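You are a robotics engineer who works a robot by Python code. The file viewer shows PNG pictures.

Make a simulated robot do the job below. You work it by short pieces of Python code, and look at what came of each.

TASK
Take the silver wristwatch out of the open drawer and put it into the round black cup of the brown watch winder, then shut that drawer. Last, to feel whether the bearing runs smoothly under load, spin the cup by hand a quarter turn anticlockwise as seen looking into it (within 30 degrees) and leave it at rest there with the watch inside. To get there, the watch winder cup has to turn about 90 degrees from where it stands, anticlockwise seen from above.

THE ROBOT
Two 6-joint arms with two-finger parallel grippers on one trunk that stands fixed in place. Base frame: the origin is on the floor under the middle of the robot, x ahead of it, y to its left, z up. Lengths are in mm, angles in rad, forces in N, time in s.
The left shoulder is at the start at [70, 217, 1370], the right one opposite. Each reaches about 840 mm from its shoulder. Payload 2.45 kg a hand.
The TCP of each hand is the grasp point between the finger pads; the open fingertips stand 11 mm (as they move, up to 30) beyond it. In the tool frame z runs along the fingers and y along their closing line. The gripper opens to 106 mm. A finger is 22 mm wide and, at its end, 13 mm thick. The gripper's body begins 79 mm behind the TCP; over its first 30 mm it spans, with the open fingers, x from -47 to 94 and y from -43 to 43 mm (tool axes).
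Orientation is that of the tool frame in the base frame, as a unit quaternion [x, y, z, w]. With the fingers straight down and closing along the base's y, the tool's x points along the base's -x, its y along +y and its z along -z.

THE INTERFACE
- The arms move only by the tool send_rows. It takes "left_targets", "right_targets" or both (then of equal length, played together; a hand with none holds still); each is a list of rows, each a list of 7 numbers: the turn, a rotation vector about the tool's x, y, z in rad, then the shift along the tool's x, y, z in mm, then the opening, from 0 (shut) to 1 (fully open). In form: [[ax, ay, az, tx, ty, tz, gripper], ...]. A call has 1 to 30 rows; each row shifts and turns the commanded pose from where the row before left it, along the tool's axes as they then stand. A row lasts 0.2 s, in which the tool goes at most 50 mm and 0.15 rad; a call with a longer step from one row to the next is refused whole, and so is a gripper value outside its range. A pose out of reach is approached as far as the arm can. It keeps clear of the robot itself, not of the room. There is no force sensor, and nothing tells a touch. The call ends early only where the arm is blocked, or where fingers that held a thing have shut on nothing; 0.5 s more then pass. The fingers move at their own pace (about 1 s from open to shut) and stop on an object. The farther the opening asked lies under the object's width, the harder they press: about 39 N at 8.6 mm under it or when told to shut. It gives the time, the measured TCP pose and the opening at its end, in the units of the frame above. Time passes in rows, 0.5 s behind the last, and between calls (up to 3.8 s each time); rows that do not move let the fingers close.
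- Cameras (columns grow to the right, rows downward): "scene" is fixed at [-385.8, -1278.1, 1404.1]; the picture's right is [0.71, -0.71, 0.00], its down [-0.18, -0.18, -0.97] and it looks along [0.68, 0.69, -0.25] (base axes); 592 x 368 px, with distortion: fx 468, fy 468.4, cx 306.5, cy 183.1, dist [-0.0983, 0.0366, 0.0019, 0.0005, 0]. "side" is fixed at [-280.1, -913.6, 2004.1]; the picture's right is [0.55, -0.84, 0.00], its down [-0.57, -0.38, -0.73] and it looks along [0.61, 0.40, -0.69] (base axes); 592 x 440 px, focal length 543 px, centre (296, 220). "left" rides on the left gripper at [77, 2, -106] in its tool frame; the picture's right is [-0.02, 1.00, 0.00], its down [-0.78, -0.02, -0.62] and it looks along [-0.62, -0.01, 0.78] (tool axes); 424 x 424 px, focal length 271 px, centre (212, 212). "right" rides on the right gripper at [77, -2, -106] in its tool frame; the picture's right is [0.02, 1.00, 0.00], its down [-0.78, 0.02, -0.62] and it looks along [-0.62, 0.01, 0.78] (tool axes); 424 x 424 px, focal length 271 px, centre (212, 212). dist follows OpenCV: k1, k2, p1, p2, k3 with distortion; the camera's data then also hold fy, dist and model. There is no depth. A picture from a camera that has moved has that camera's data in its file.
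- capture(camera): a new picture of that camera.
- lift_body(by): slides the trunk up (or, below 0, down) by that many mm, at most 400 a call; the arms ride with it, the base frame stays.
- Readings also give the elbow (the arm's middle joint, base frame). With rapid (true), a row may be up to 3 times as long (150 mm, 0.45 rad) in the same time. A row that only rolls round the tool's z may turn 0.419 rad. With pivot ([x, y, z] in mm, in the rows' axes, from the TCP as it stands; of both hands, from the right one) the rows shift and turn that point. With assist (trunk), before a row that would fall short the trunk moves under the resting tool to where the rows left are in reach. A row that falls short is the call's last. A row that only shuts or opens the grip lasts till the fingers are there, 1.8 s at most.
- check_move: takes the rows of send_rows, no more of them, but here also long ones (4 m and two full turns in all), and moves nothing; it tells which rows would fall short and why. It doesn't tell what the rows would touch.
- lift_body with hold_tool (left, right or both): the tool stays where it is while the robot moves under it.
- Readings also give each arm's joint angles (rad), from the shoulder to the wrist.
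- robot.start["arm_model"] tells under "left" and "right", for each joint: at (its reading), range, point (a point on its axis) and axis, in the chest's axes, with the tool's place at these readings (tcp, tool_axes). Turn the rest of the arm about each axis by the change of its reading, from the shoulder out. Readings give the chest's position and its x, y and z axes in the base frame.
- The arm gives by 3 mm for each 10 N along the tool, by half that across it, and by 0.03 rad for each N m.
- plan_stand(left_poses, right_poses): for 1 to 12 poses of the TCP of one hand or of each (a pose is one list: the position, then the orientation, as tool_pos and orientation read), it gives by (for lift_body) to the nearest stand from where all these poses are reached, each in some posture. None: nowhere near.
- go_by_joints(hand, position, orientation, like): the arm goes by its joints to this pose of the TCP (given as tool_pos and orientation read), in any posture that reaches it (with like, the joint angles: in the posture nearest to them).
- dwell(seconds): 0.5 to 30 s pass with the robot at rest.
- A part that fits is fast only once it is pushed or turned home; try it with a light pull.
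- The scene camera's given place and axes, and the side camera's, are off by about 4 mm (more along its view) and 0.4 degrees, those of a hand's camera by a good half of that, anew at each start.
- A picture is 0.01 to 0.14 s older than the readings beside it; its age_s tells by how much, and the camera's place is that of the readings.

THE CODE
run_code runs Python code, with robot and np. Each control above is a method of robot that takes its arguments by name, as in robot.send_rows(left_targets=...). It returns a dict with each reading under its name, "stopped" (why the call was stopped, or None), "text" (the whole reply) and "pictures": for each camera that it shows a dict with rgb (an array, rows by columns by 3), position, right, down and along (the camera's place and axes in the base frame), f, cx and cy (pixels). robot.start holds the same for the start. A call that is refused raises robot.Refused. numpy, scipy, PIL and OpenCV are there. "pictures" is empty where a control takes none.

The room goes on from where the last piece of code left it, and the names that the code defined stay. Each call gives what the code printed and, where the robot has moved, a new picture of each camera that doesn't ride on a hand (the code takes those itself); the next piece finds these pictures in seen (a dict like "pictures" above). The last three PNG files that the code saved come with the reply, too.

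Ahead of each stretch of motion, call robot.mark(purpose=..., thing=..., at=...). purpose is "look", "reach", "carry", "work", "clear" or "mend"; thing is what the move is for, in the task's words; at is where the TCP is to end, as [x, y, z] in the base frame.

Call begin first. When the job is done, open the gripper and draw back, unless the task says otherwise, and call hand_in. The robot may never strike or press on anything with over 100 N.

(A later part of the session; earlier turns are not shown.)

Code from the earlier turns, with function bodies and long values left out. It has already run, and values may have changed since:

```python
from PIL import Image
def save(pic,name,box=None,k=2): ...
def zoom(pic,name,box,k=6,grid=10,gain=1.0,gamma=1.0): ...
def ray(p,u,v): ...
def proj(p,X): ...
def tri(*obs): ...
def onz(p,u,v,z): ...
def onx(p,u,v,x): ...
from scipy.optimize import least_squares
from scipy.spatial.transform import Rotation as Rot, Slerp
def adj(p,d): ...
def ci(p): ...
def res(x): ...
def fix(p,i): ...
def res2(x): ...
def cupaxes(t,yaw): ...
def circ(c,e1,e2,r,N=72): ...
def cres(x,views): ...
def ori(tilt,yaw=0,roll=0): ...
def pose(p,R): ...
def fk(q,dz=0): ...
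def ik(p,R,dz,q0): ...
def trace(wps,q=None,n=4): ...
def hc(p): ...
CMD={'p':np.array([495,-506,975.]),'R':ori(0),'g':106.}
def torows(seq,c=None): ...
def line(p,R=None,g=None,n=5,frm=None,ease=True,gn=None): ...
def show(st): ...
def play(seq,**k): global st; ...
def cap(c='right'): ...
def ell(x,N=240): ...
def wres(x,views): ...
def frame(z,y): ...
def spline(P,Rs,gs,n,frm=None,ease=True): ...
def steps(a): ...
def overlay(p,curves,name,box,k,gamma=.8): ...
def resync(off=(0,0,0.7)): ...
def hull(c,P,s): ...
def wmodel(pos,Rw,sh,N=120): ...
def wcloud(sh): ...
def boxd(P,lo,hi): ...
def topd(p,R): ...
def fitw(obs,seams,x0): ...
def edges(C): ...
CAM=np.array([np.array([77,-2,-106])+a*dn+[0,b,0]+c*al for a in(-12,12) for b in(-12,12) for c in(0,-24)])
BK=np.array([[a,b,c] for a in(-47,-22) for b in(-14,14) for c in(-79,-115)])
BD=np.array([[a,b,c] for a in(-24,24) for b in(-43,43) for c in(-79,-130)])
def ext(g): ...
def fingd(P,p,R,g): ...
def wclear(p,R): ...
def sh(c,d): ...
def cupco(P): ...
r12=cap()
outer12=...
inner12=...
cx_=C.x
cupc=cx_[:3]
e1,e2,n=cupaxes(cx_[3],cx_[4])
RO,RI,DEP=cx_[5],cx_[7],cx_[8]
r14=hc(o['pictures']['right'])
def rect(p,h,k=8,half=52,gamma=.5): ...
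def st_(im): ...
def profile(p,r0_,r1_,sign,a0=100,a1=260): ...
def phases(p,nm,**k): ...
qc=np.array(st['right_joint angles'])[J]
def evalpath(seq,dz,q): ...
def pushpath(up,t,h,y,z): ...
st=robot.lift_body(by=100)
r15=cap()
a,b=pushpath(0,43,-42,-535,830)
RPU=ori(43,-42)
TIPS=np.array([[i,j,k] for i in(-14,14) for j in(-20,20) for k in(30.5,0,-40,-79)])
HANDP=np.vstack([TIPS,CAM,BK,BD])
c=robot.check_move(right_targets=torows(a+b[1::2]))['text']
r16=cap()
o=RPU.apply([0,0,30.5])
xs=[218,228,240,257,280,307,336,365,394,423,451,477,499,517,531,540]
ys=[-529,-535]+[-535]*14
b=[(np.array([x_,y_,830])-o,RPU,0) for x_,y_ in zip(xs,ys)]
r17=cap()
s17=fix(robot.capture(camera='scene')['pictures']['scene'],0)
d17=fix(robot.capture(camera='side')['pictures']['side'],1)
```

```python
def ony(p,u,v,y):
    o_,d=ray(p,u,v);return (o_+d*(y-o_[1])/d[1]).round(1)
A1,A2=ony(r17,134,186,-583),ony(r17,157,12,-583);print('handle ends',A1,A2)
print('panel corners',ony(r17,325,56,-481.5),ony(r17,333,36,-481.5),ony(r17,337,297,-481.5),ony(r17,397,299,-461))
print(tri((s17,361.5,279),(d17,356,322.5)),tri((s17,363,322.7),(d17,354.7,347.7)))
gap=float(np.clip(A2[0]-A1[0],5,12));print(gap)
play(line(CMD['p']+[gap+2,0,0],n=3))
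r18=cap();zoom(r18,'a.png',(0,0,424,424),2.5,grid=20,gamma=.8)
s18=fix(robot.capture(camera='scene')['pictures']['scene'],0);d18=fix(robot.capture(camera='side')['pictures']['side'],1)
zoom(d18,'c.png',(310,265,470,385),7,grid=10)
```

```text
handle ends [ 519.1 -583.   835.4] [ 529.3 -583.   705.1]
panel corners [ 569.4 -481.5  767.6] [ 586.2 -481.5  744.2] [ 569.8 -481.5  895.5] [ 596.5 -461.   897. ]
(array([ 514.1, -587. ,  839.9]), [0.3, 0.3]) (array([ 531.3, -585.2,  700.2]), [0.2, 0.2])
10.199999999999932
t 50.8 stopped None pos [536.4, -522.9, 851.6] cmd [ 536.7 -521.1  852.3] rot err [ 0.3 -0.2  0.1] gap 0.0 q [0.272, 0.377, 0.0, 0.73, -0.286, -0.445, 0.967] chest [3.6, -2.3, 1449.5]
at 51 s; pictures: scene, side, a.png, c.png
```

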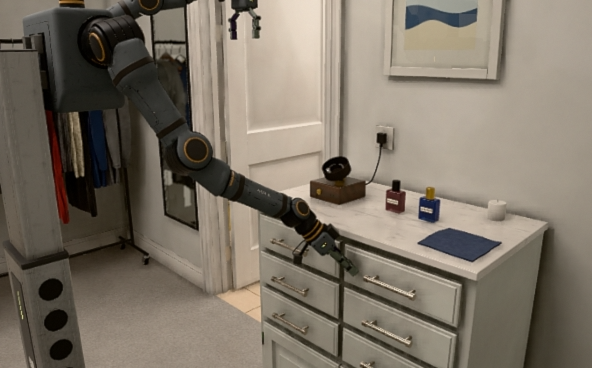

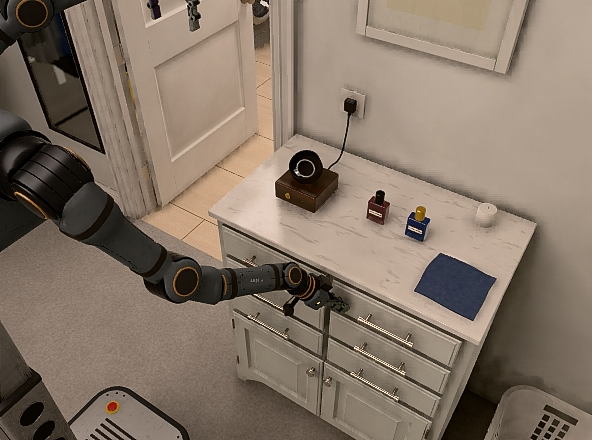

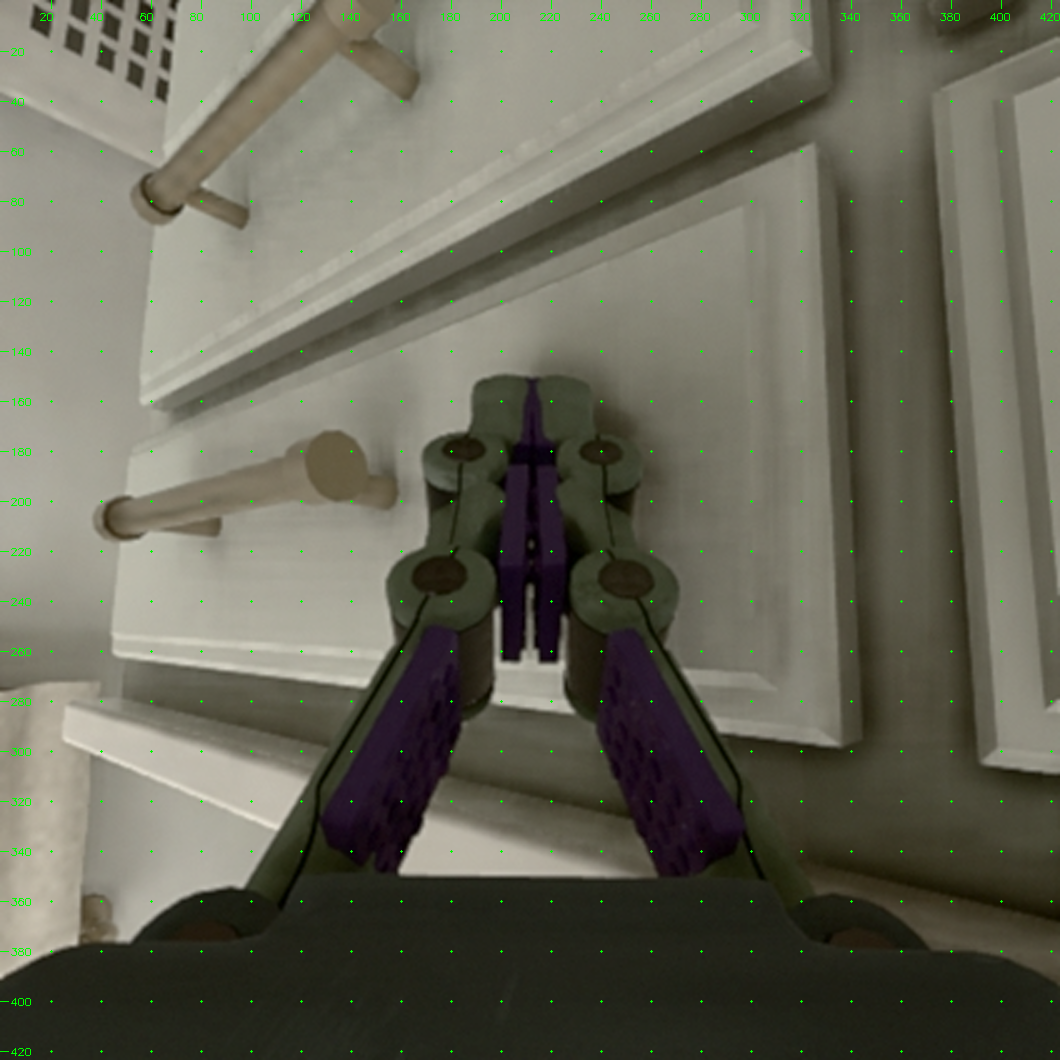

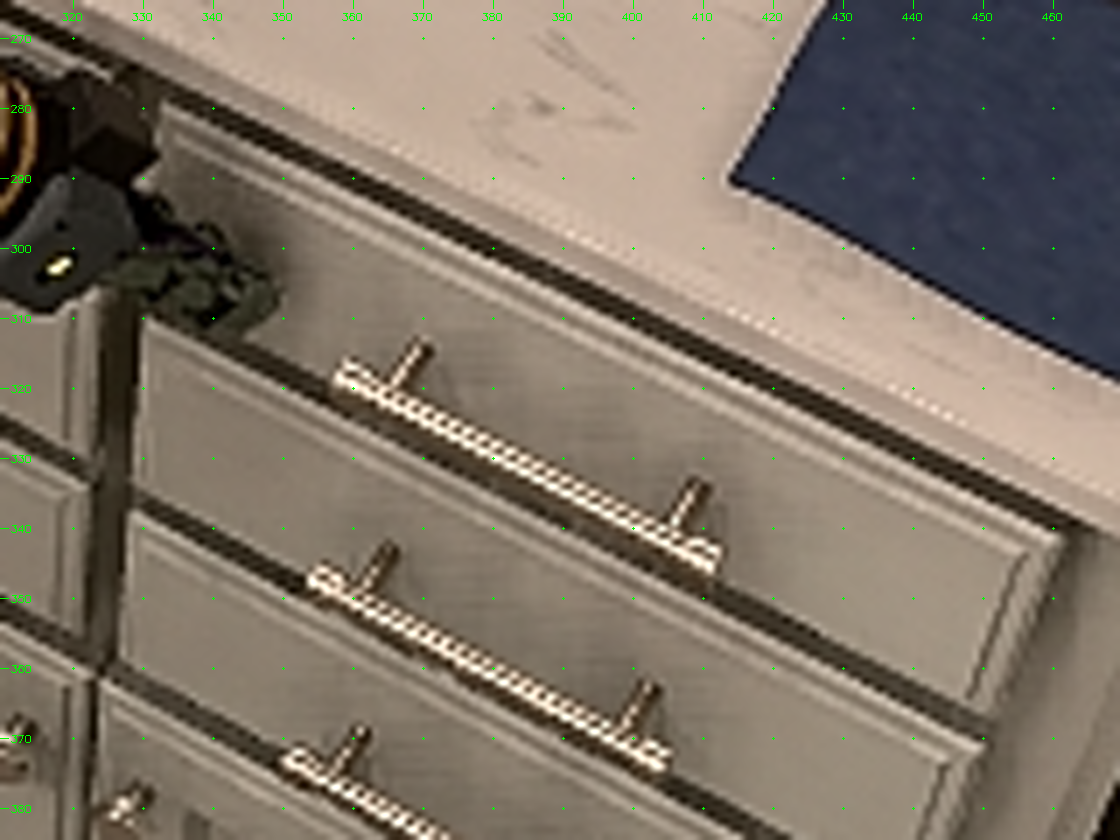

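```python
play(line(CMD['p']+[4.5,0,0],n=2))
d19=fix(robot.capture(camera='side')['pictures']['side'],1);s19=fix(robot.capture(camera='scene')['pictures']['scene'],0)
zoom(d19,'c.png',(310,265,470,385),7,grid=10);zoom(s19,'b.png',(320,235,480,368),7,grid=10)
```

```text
t 51.5 stopped None pos [537.4, -523.8, 851.0] cmd [ 541.2 -521.1  852.3] rot err [ 0.6 -0.   0.3] gap 0.0 q [0.293, 0.374, 0.0, 0.7, -0.297, -0.442, 0.967] chest [1.6, -2.0, 1450.0]
at 51 s; pictures: scene, side, c.png, b.png
```

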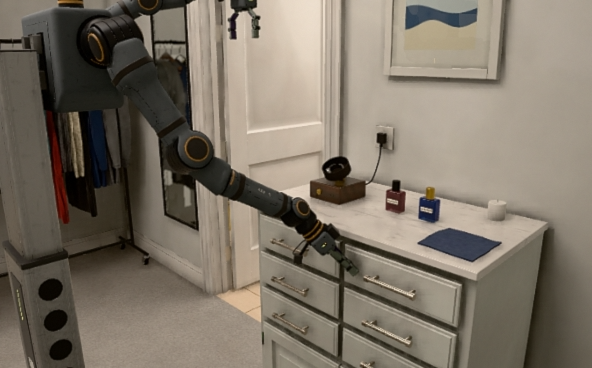

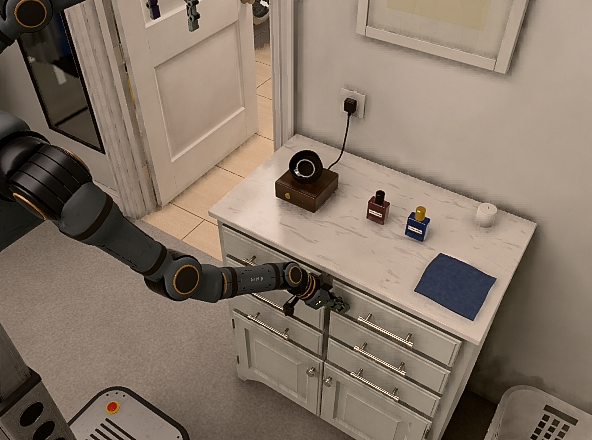

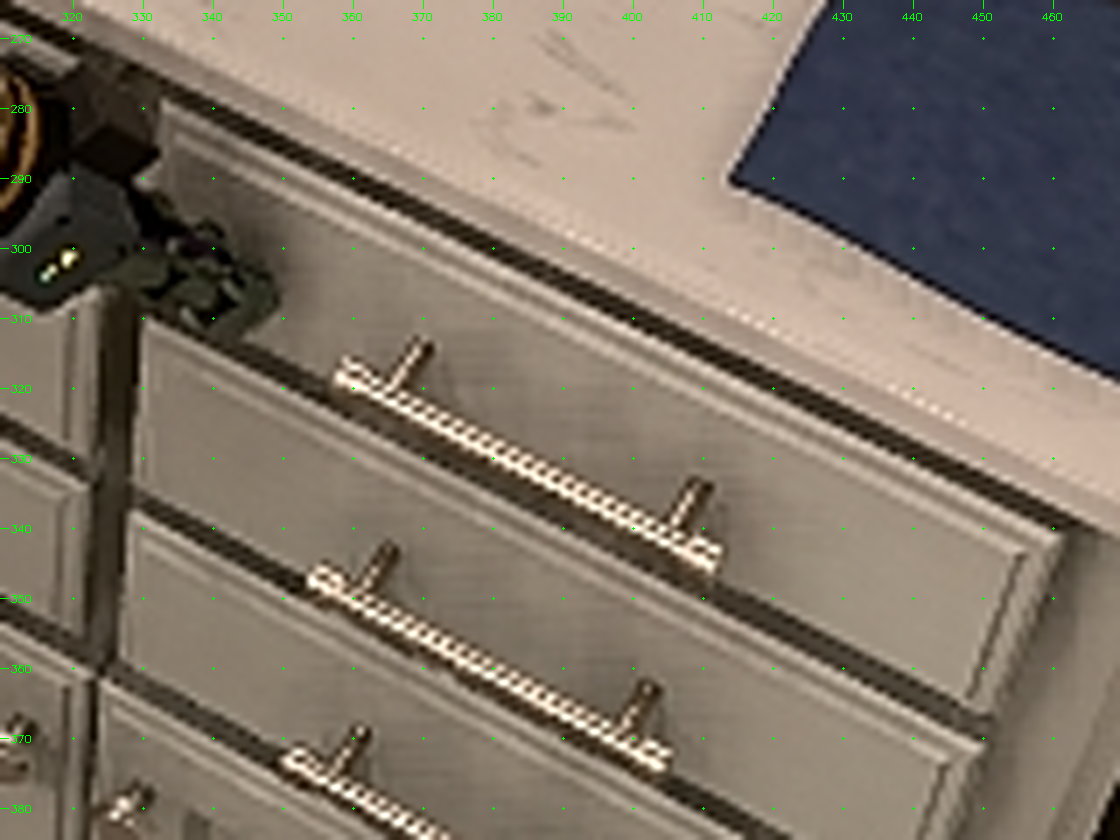

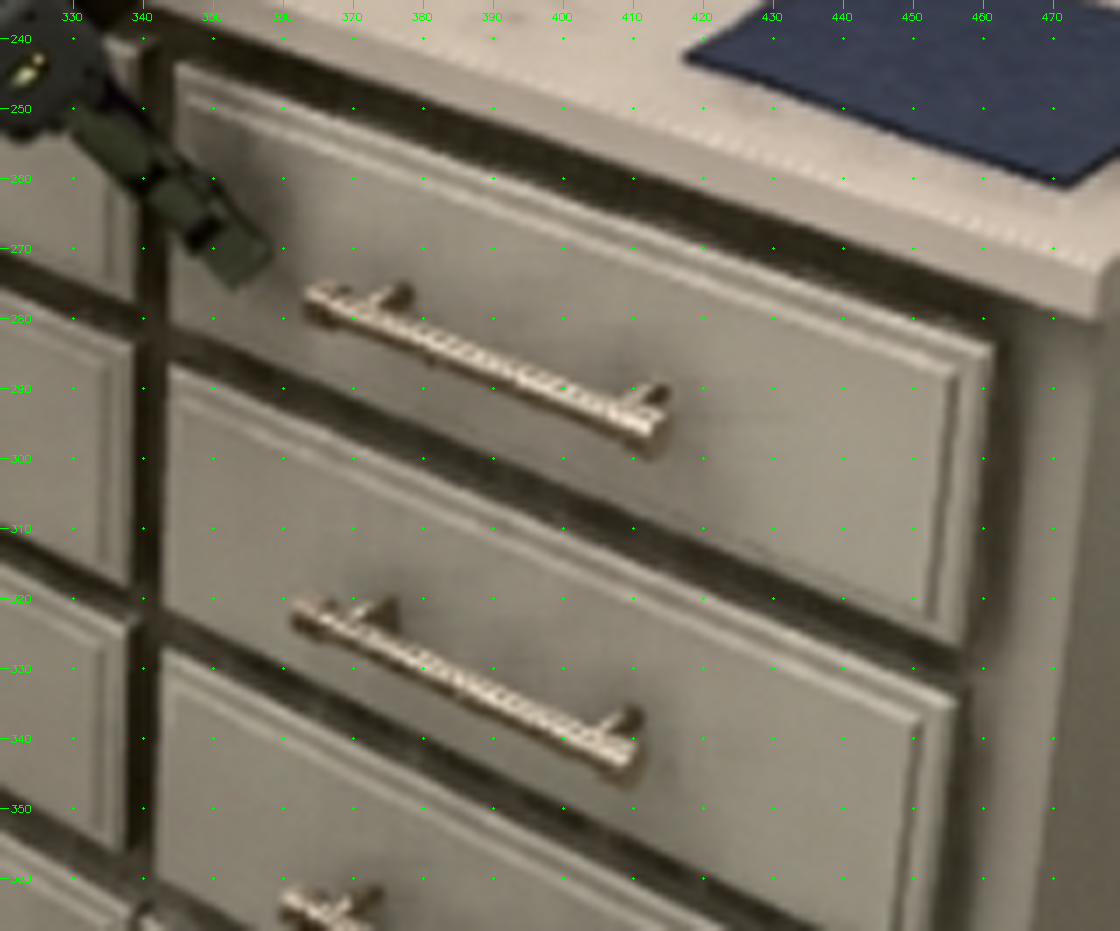

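```python
RS0=frame(-n,e2)*Rot.from_euler('z',40,degrees=True)
GS=cupc+2*n;HS=cupc+34*n
Rm=Slerp([0,1],Rot.concatenate([CMD['R'],RS0]))
a0=line(CMD['p']+[-12,3,2],n=1)
a=spline([[490,-495,885],[490,-445,985],[600,-345,1110],HS+[0,0,65]],[Rm(.05),Rm(.3),Rm(.7),RS0],[0,30,106,106],18,frm=a0[-1]);steps(a0+a)
def handp(g): return np.vstack([np.array([[i,j*(20+g/2),k] for i in(-14,14) for j in(-1,1) for k in(ext(g),0,-40)]),CAM,BK,BD])
print([round(boxd(p+R.apply(handp(g)),[560,-880,0],[1030,-60,942])) for p,R,g in a],[round(boxd(p+R.apply(handp(g)),[705,-332,940],[850,-192,1085])) for p,R,g in a],[round(boxd(p+R.apply(handp(g)),[522,-360,830],[560,-200,850])) for p,R,g in a[:8]])
c=robot.check_move(right_targets=torows(a0+a))['text'];print(c)
if 'every row' in c:
    robot.mark(purpose='reach',thing='watch winder cup',at=list(map(float,GS.round())))
    play(a0+a)
    if not st['stopped']:
        st=robot.lift_body(by=-65);CMD['p']=CMD['p']+[0,0,-65];show(st)
r20=cap();cur=[circ(cupc,e1,e2,RO),circ(cupc,e1,e2,RI)]
overlay(r20,cur,'a.png',(60,20,360,280),3.5,.6)
```

```text
rows 19 max turn 0.038 shift 41.2
[12, 29, 33, 30, 28, 35, 50, 70, 99, 113, 129, 143, 154, 162, 169, 174, 176, 177] [227, 238, 238, 231, 215, 201, 183, 155, 122, 89, 65, 56, 53, 56, 62, 47, 38, 34] [96, 106, 116, 110, 109, 119, 135, 160]
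every row is in reach
t 56.6 stopped None pos [749.7, -260.2, 1153.4] cmd [ 749.3 -259.6 1155.7] rot err [ 0.1 -0.3 -0.1] gap 105.2 q [0.929, 0.082, 0.0, 0.895, 0.077, -1.339, 0.632] chest [6.6, -0.8, 1451.2]
t 58.1 stopped None pos [750.0, -262.5, 1088.9] cmd [ 749.3 -259.6 1090.7] rot err [ 0.1 -0.3 -0.1] gap 105.2 q [0.932, 0.084, 0.0, 0.89, 0.079, -1.337, 0.632] chest [5.8, -1.3, 1385.0]
at 58 s; pictures: scene, side, a.png
```

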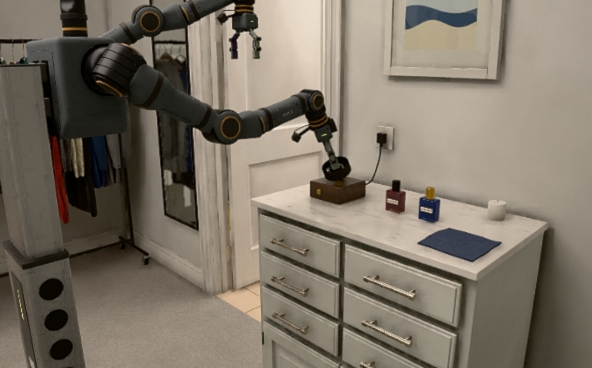

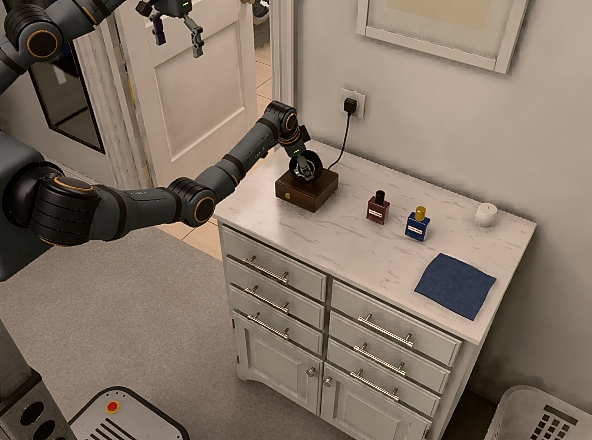

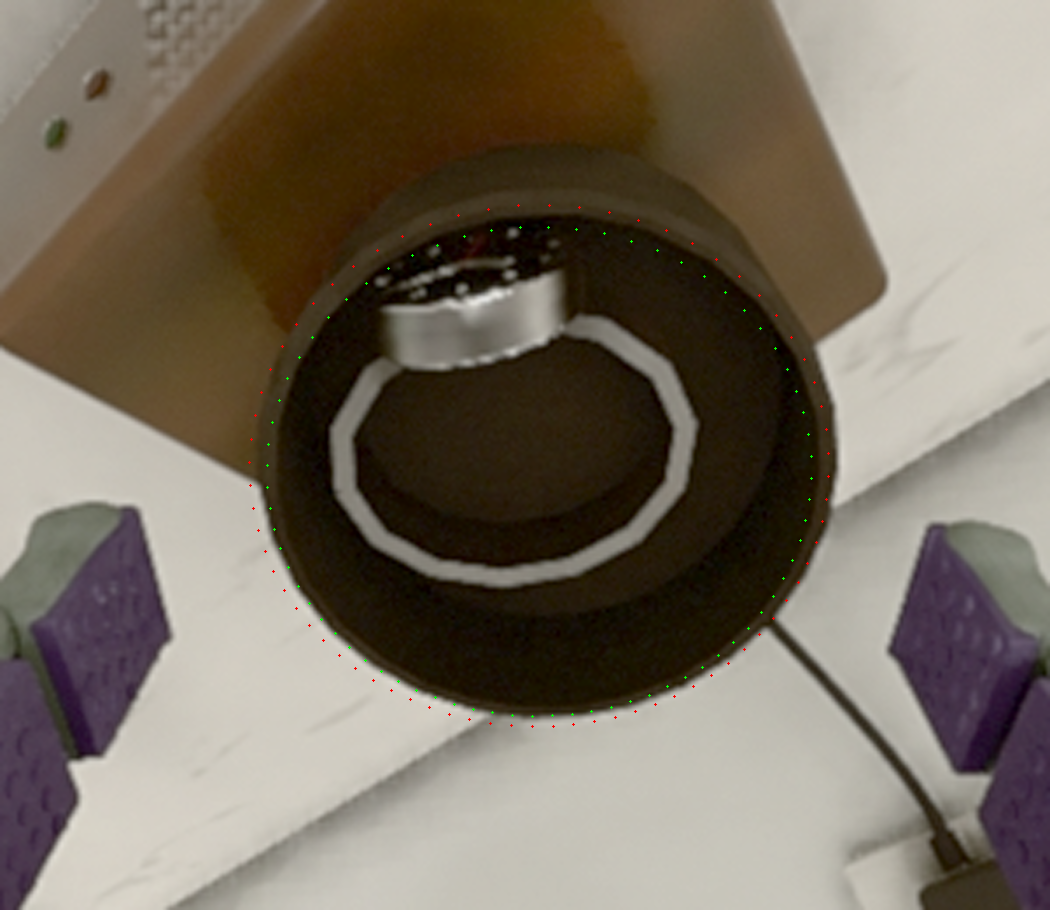

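```python
r21=cap();print(r20['position'],r21['position'])
zoom(r21,'a.png',(120,55,315,240),5.5,grid=10,gamma=.55)
Image.fromarray(np.hstack([rect(r14,-11.5,5),rect(r21,-11.5,5)])).save('b.png')
```

```text
[ 647.9 -213.8 1153.7] [ 647.9 -213.8 1153.7]
at 58 s; pictures: a.png, b.png
```

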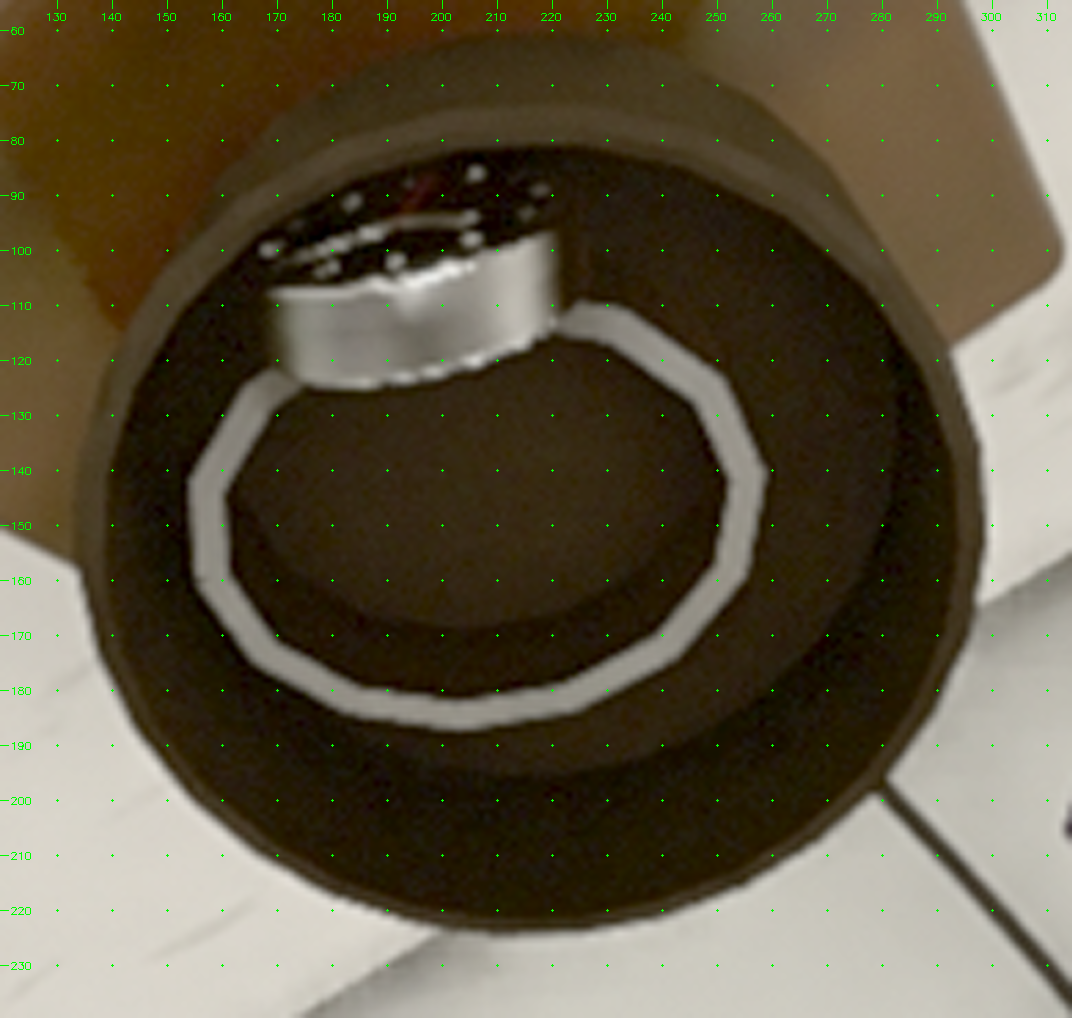

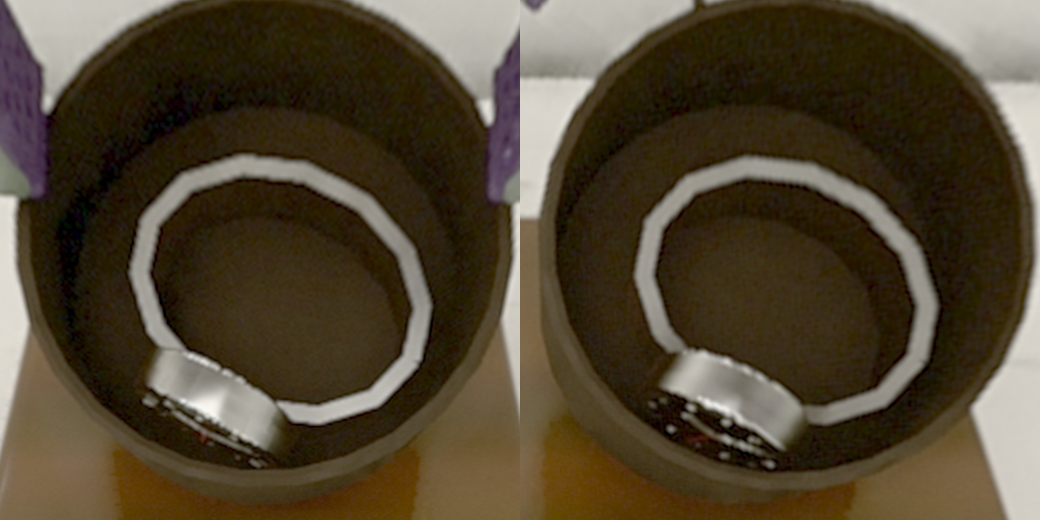

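```python
outer21=[(134,158),(139,176),(150,194.5),(170,212),(190,221),(215,224.5),(240,221.5),(260,213),(288,187),(297,166),(298.8,150),(296.5,131),(215,73.5),(190,77),(240,76)]
inner21=[(215,80.7),(240,83.5),(260,92),(280,110),(291,130),(293.7,150),(139,150),(142,130),(153,110),(170,94),(190,84)]
outer14=[(212,36),(123,122),(304,122),(126,145),(150,182),(180,204.5),(214,210.3),(250,203.5),(275,187.5),(300,147)]
inner14=[(212,45),(180,52),(150,73),(132,102),(128.5,122),(298.5,122),(294,100),(275,70),(250,53)]
def f(x):
    a_,b_,nn=cupaxes(x[3],x[4]);r=[]
    for cam,ou,inn in((r12,outer12,inner12),(r14,outer14,inner14),(r21,outer21,inner21)):
        r+=hull(cam,circ(x[:3],a_,b_,x[5]),ou)+hull(cam,circ(x[:3],a_,b_,x[5]-3),inn)
    return np.array(r+[(x[5]-46.3)/.3])
s=least_squares(f,cx_[:6],x_scale=[1,1,1,.02,.02,1]);print(s.x.round(2),np.degrees(s.x[3:5]),s.fun.std())
def f1(x):
    a_,b_,nn=cupaxes(*s.x[3:5]);return np.array(hull(r21,circ(x,a_,b_,s.x[5]),outer21)+hull(r21,circ(x,a_,b_,s.x[5]-3),inner21))
s1_=least_squares(f1,s.x[:3]);print(s1_.x.round(1),s1_.fun.std())
if np.linalg.norm(s.x[:3]-cupc)<4:
    cupc=s.x[:3];e1,e2,n=cupaxes(*s.x[3:5]);RO=s.x[5];RI=RO-3
    phases(r21,'r21',a0=50,a1=128);phases(r14,'r14',a0=188,a1=268);phases(r12,'r12',a0=100,a1=260)
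    RS0=frame(-n,e2)*Rot.from_euler('z',40,degrees=True);GS=cupc+2*n
    resync((0,0,0))
    a=line(GS,RS0,106,n=4)
    sp=line(GS,RS0*Rot.from_euler('z',-78,degrees=True),88,n=10,frm=a[-1])
    c=robot.check_move(right_targets=torows(a+sp))['text'];print(c)
    if 'every row' in c:
        play(a);print('in cup frame',cupco(np.array(st['right_tool_pos'])))
r22=cap();overlay(r22,[circ(cupc,e1,e2,RO),circ(cupc,e1,e2,RI)],'a.png',(40,60,380,310),3,.6)
```

```text
[ 770.27 -259.41 1055.35    0.5    -0.01   48.2 ] [28.77320013 -0.72259143] 1.0383161716360727
[ 770.2 -259.  1055.2] 0.31692907329629716
at 58 s; pictures: a.png
```

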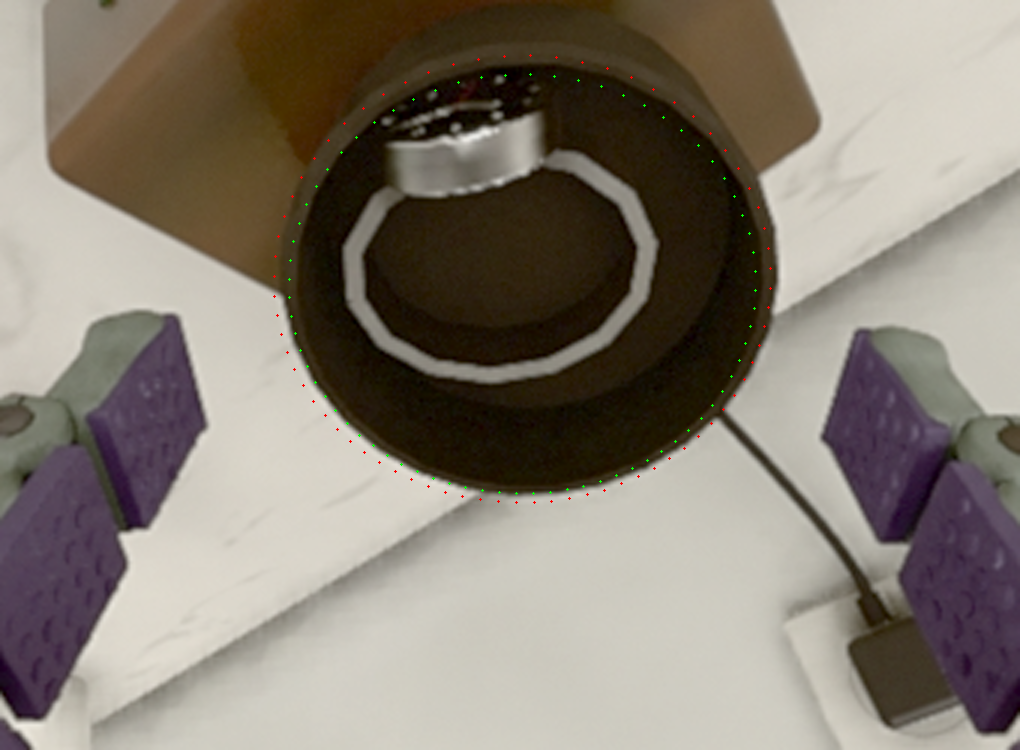

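```python
cupc=0.65*s1_.x+0.35*np.array([765.0,-257.5,1059.5]);e1,e2,n=cupaxes(np.radians(28.5),0);RO=47.5;RI=44.5
RS0=frame(-n,e2)*Rot.from_euler('z',40,degrees=True)
resync((0,0,0));print(cupc,cupco(CMD['p']))
a=line(cupc+16*n,RS0,106,n=3)
a2=line(cupc+2*n,RS0,106,n=1,frm=a[-1])
sp=line(cupc+2*n,RS0*Rot.from_euler('z',-78,degrees=True),88,n=10,frm=a2[-1])
c=robot.check_move(right_targets=torows(a+a2+sp))['text'];print(c)
if 'every row' in c:
    play(a);print('in cup frame',cupco(np.array(st['right_tool_pos'])))
r22=cap();overlay(r22,[circ(cupc,e1,e2,RO),circ(cupc,e1,e2,RI)],'a.png',(40,60,380,310),3,.6)
zoom(r22,'b.png',(95,75,330,260),4.5,grid=10,gamma=.55)
```

```text
[ 768.36877887 -258.47804525 1056.72588503] [[-0.79063639 -4.02195475 37.03998658]]
every row is in reach
t 59.2 stopped None pos [763.2, -257.6, 1070.8] cmd [ 760.7 -258.5 1070.8] rot err [ 0.1  0.1 -0.2] gap 105.2 q [0.972, 0.07, 0.0, 0.761, 0.063, -1.234, 0.642] chest [6.3, -1.3, 1385.0]
in cup frame [[ 2.17317593  0.87804525 14.8349012 ]]
at 59 s; pictures: scene, side, a.png, b.png
```

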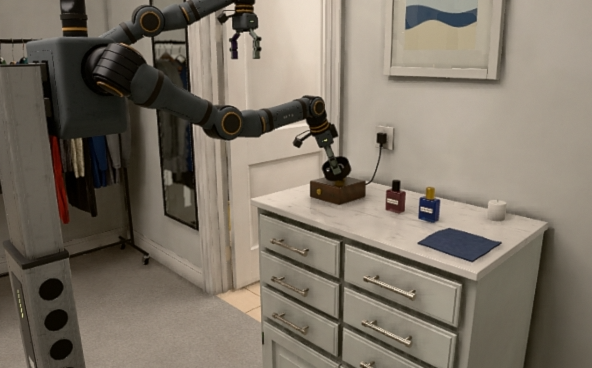

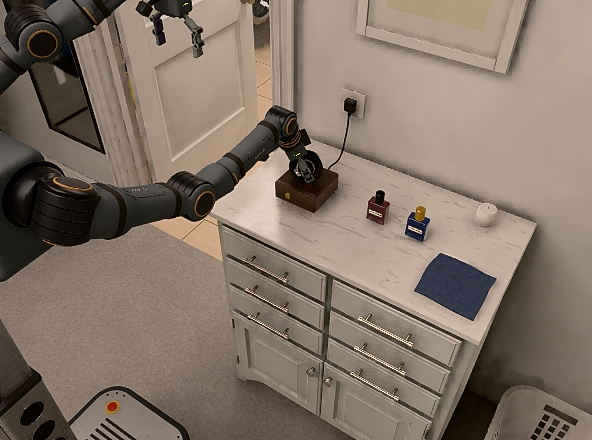

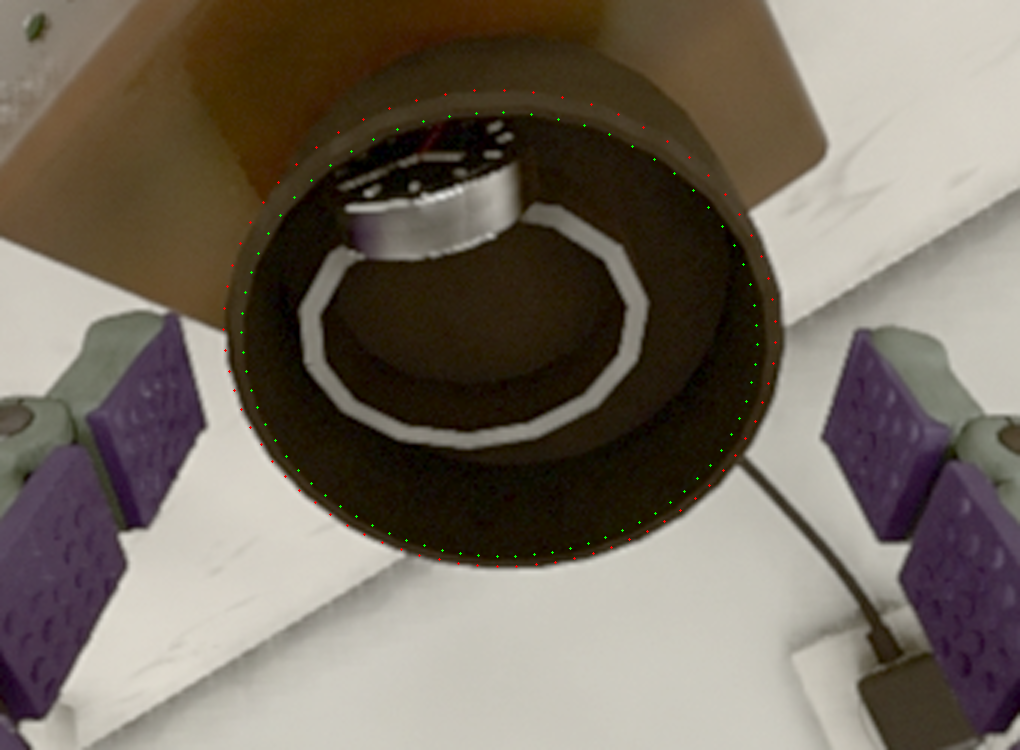

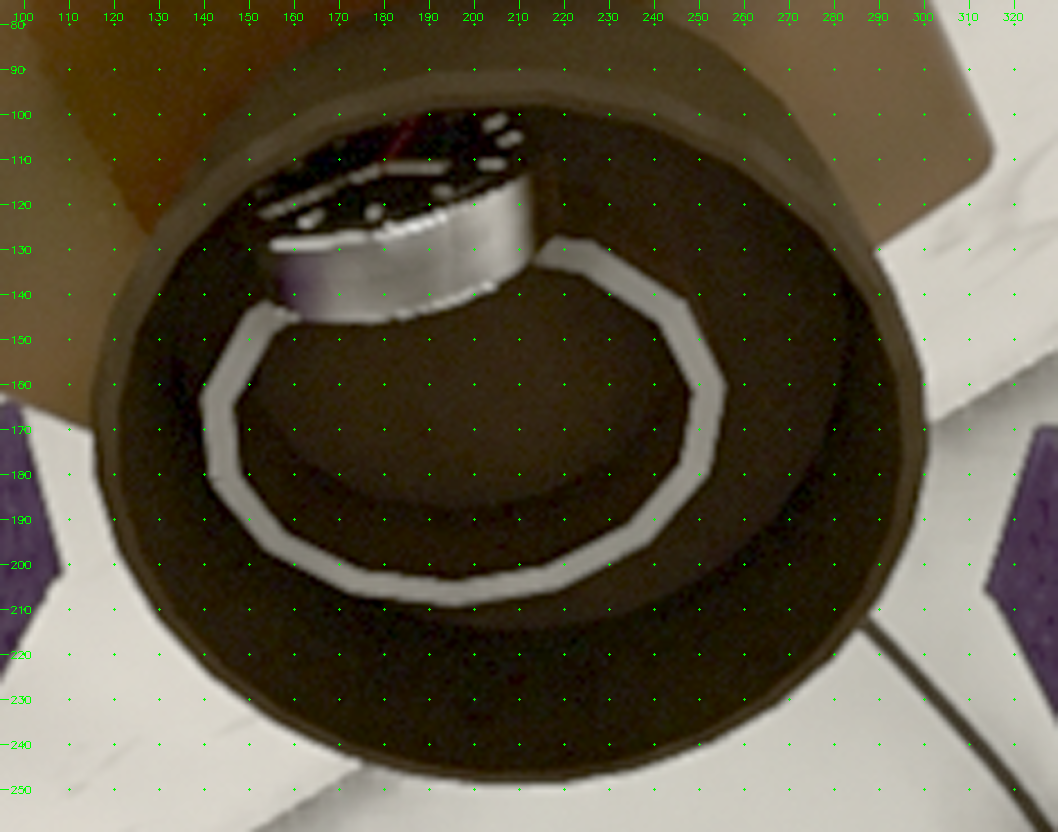

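```python
phases(r22,'r22',a0=50,a1=128)
p_=np.array(st['right_tool_pos']);GS=CMD['p']+(cupc+2*n-p_)
a=[(GS+8*n,RS0,106),(GS+3*n,RS0,106),(GS,RS0,106),(GS,RS0,89)]
play(a);print('in cup frame',cupco(np.array(st['right_tool_pos'])))
r23=cap();overlay(r23,[circ(cupc,e1,e2,RO),circ(cupc,e1,e2,RI)],'a.png',(40,60,380,310),3,.6)
zoom(robot.capture(camera='scene')['pictures']['scene'],'c.png',(295,125,375,210),10,grid=5,gamma=.5)
```

```text
r22 best N 33 [(24, np.float64(0.138), np.float64(2.8)), (28, np.float64(0.097), np.float64(1.4)), (32, np.float64(0.17), np.float64(-1.1))]
t 61.6 stopped None pos [766.9, -256.6, 1059.2] cmd [ 764.9 -259.4 1058.5] rot err [ 0.   0.2 -0.2] gap 91.1 q [0.998, 0.07, 0.0, 0.674, 0.066, -1.175, 0.637] chest [6.0, -1.3, 1385.0]
in cup frame [[-0.11024237  1.87804525  2.87513528]]
at 62 s; pictures: scene, side, a.png, c.png
```

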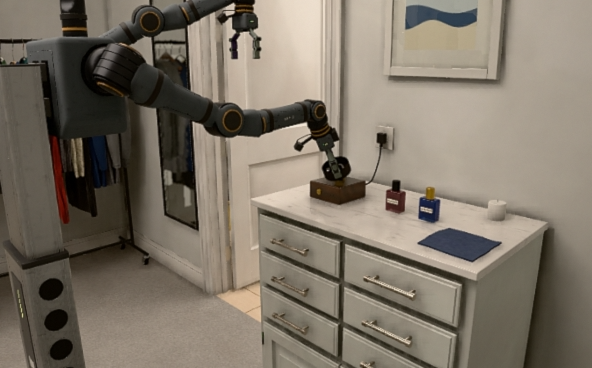

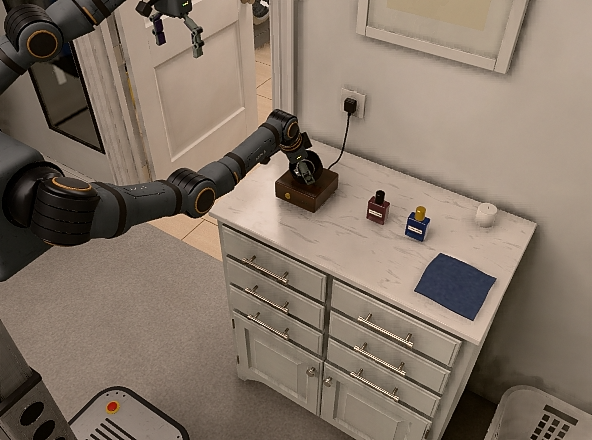

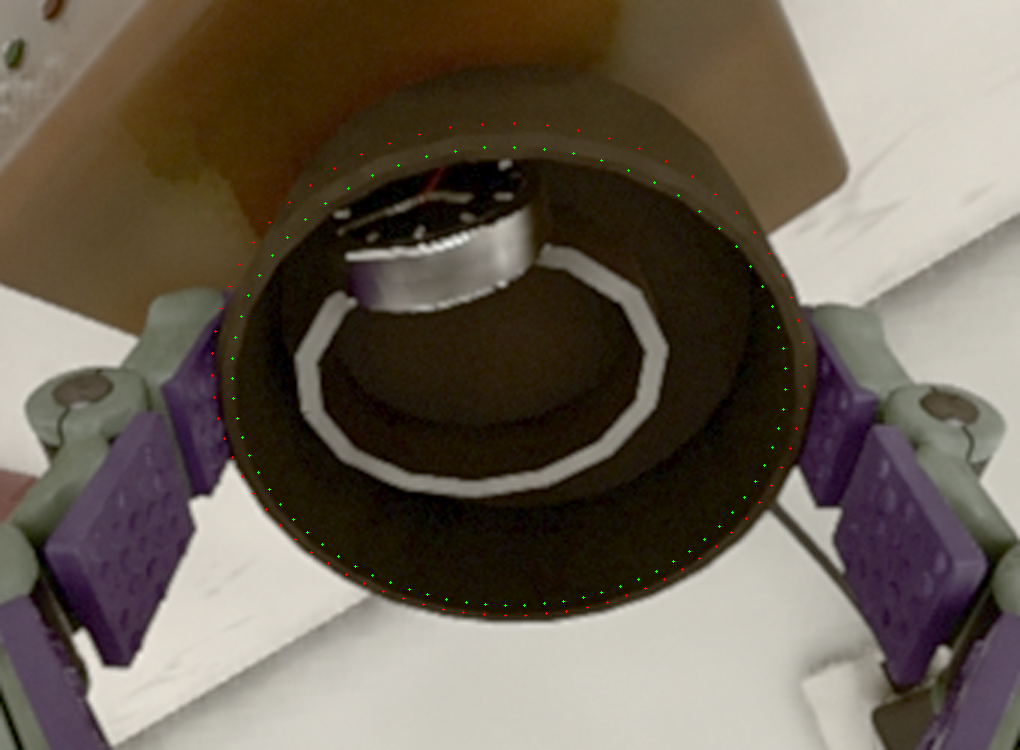

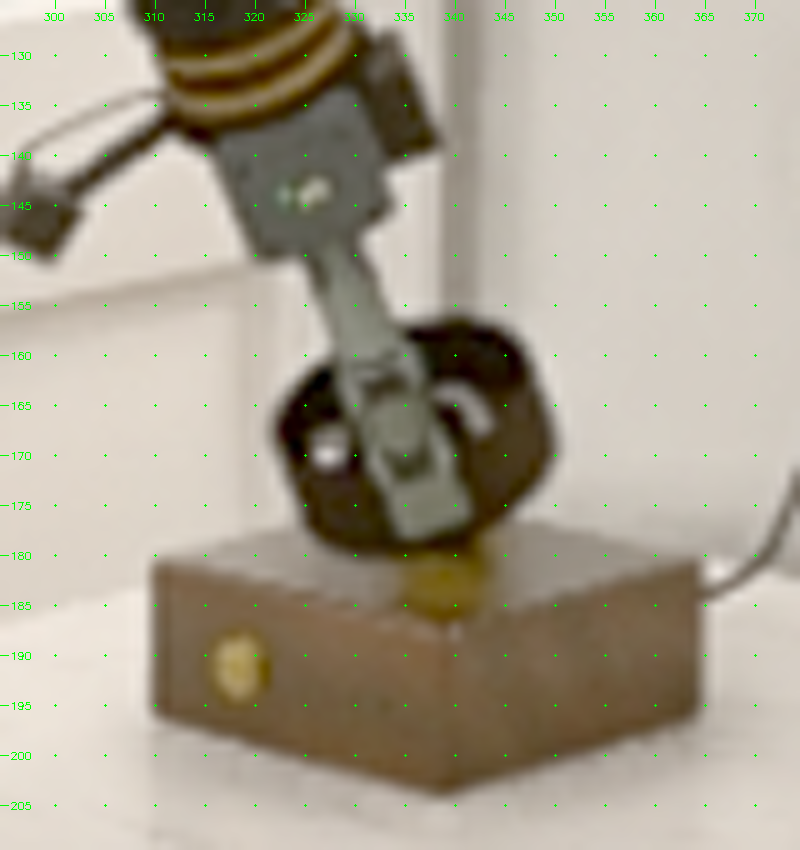

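```python
robot.mark(purpose='work',thing='watch winder cup',at=list(map(float,GS.round())))
Ra=Rot.from_quat(st['right_orientation'])
play(line(GS,RS0*Rot.from_euler('z',-80,degrees=True),89,n=10))
print('turned',np.degrees((Rot.from_quat(st['right_orientation'])*Ra.inv()).as_rotvec()@n))
r24=cap();overlay(r24,[circ(cupc,e1,e2,RO)],'a.png',(40,60,380,310),3,.6)
Image.fromarray(np.hstack([rect(r23,-9,5,56),rect(r24,-9,5,56)])).save('b.png')
```

```text
t 64.1 stopped None pos [765.6, -260.4, 1058.2] cmd [ 764.9 -259.4 1058.5] rot err [-0.2  0.3 -0.3] gap 91.1 q [0.988, 0.073, 0.0, 0.693, 0.066, -1.185, -0.761] chest [5.9, -2.5, 1386.0]
turned 80.08418943611093
at 64 s; pictures: scene, side, a.png, b.png
```

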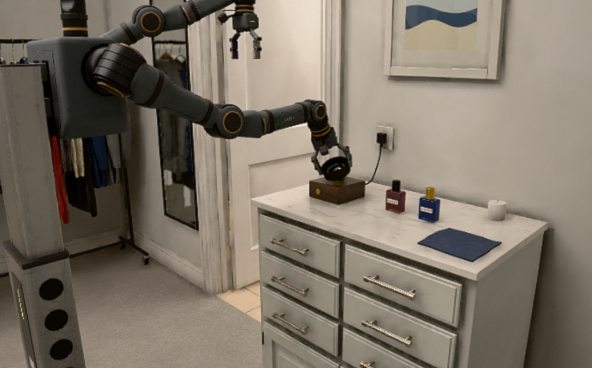

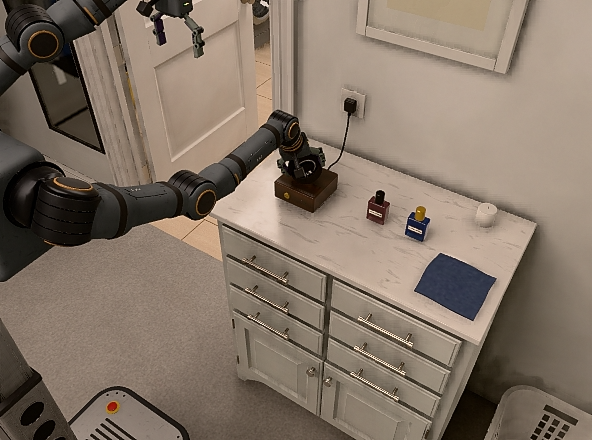

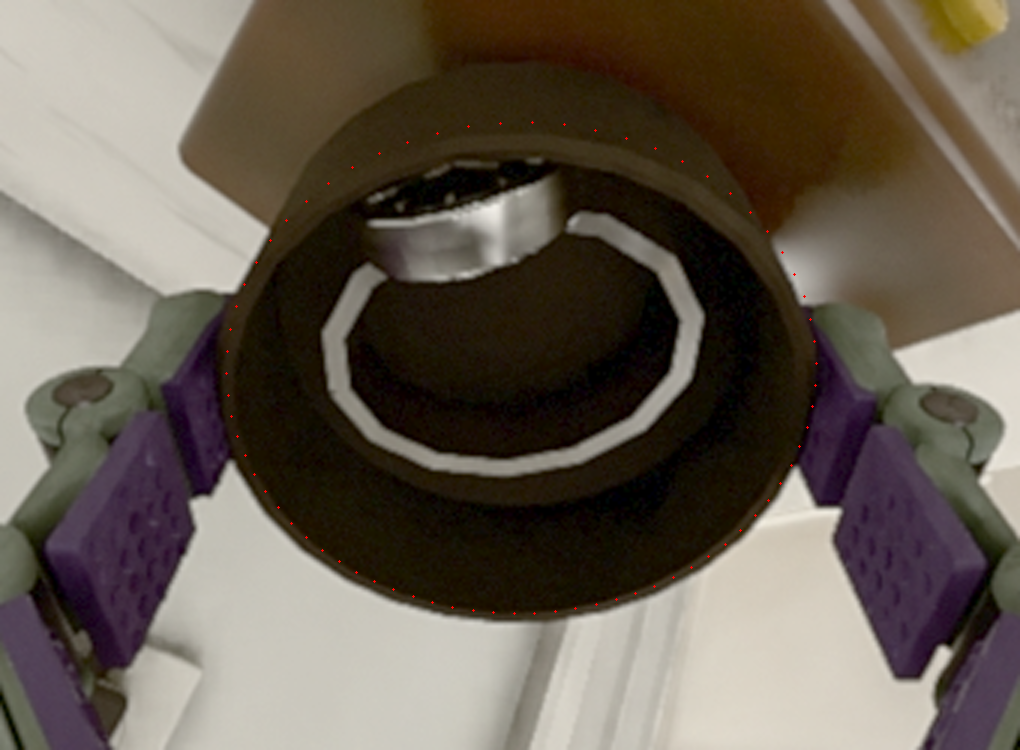

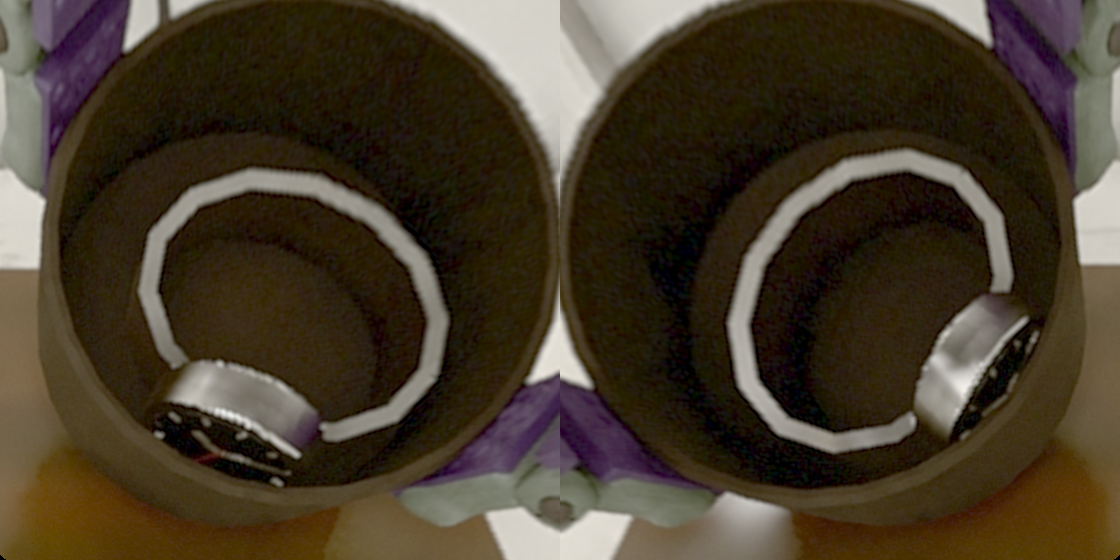

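```python
def avgcap(k=4):
    ps=[cap() for _ in range(k)];q=dict(ps[-1]);q['rgb']=np.mean([np.asarray(p['rgb'],float) for p in ps],0);return q
r25=avgcap()
robot.mark(purpose='clear',thing='watch winder cup',at=list(map(float,(GS+130*n).round())))
play([(GS,CMD['R'],106)])
r26=cap()
Image.fromarray(np.hstack([rect(r24,-9,4,56),rect(r25,-9,4,56),rect(r26,-9,4,56)])).save('b.png')
```

```text
t 65.2 stopped None pos [765.2, -259.4, 1056.7] cmd [ 764.9 -259.4 1058.5] rot err [-0.1  0.1  0.1] gap 105.9 q [0.99, 0.072, 0.0, 0.688, 0.066, -1.18, -0.754] chest [6.0, -1.5, 1385.1]
at 65 s; pictures: scene, side, b.png
```

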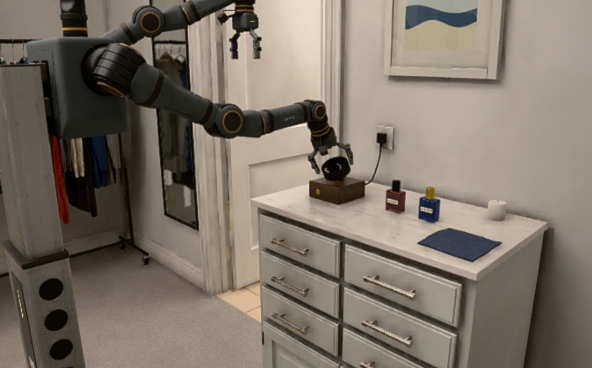

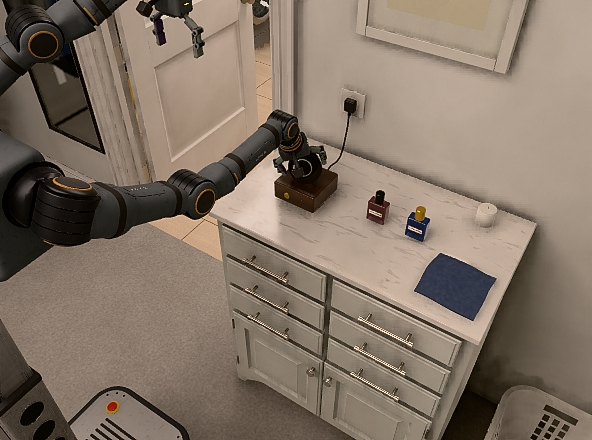

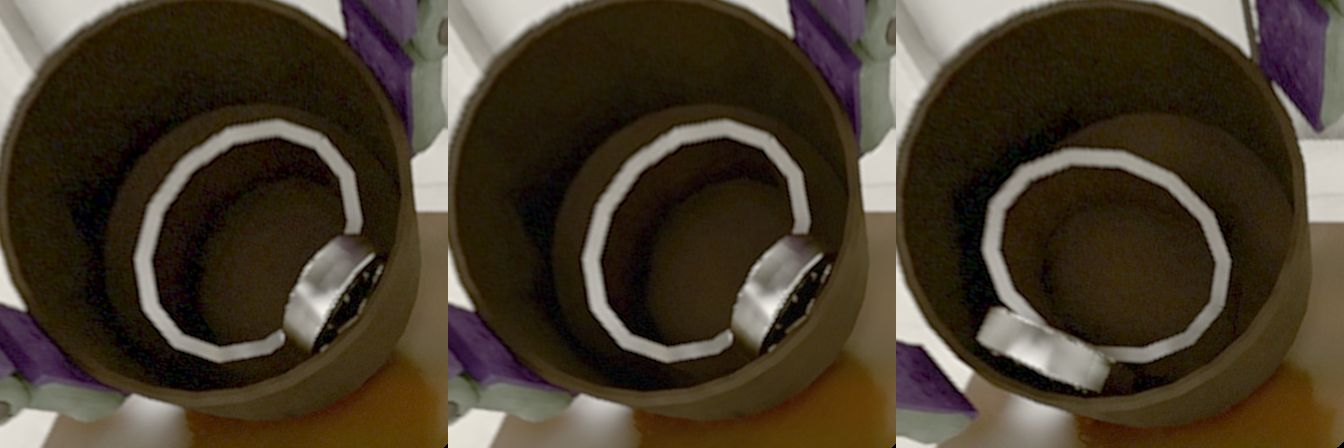

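```python
r27=avgcap(6)
Image.fromarray(np.hstack([rect(r25,-9,4,56),rect(r26,-9,4,56),rect(r27,-9,4,56)])).save('b.png')
zoom(r27,'a.png',(70,60,350,290),4,grid=10,gamma=.55)
```

```text
at 66 s; pictures: b.png, a.png
```

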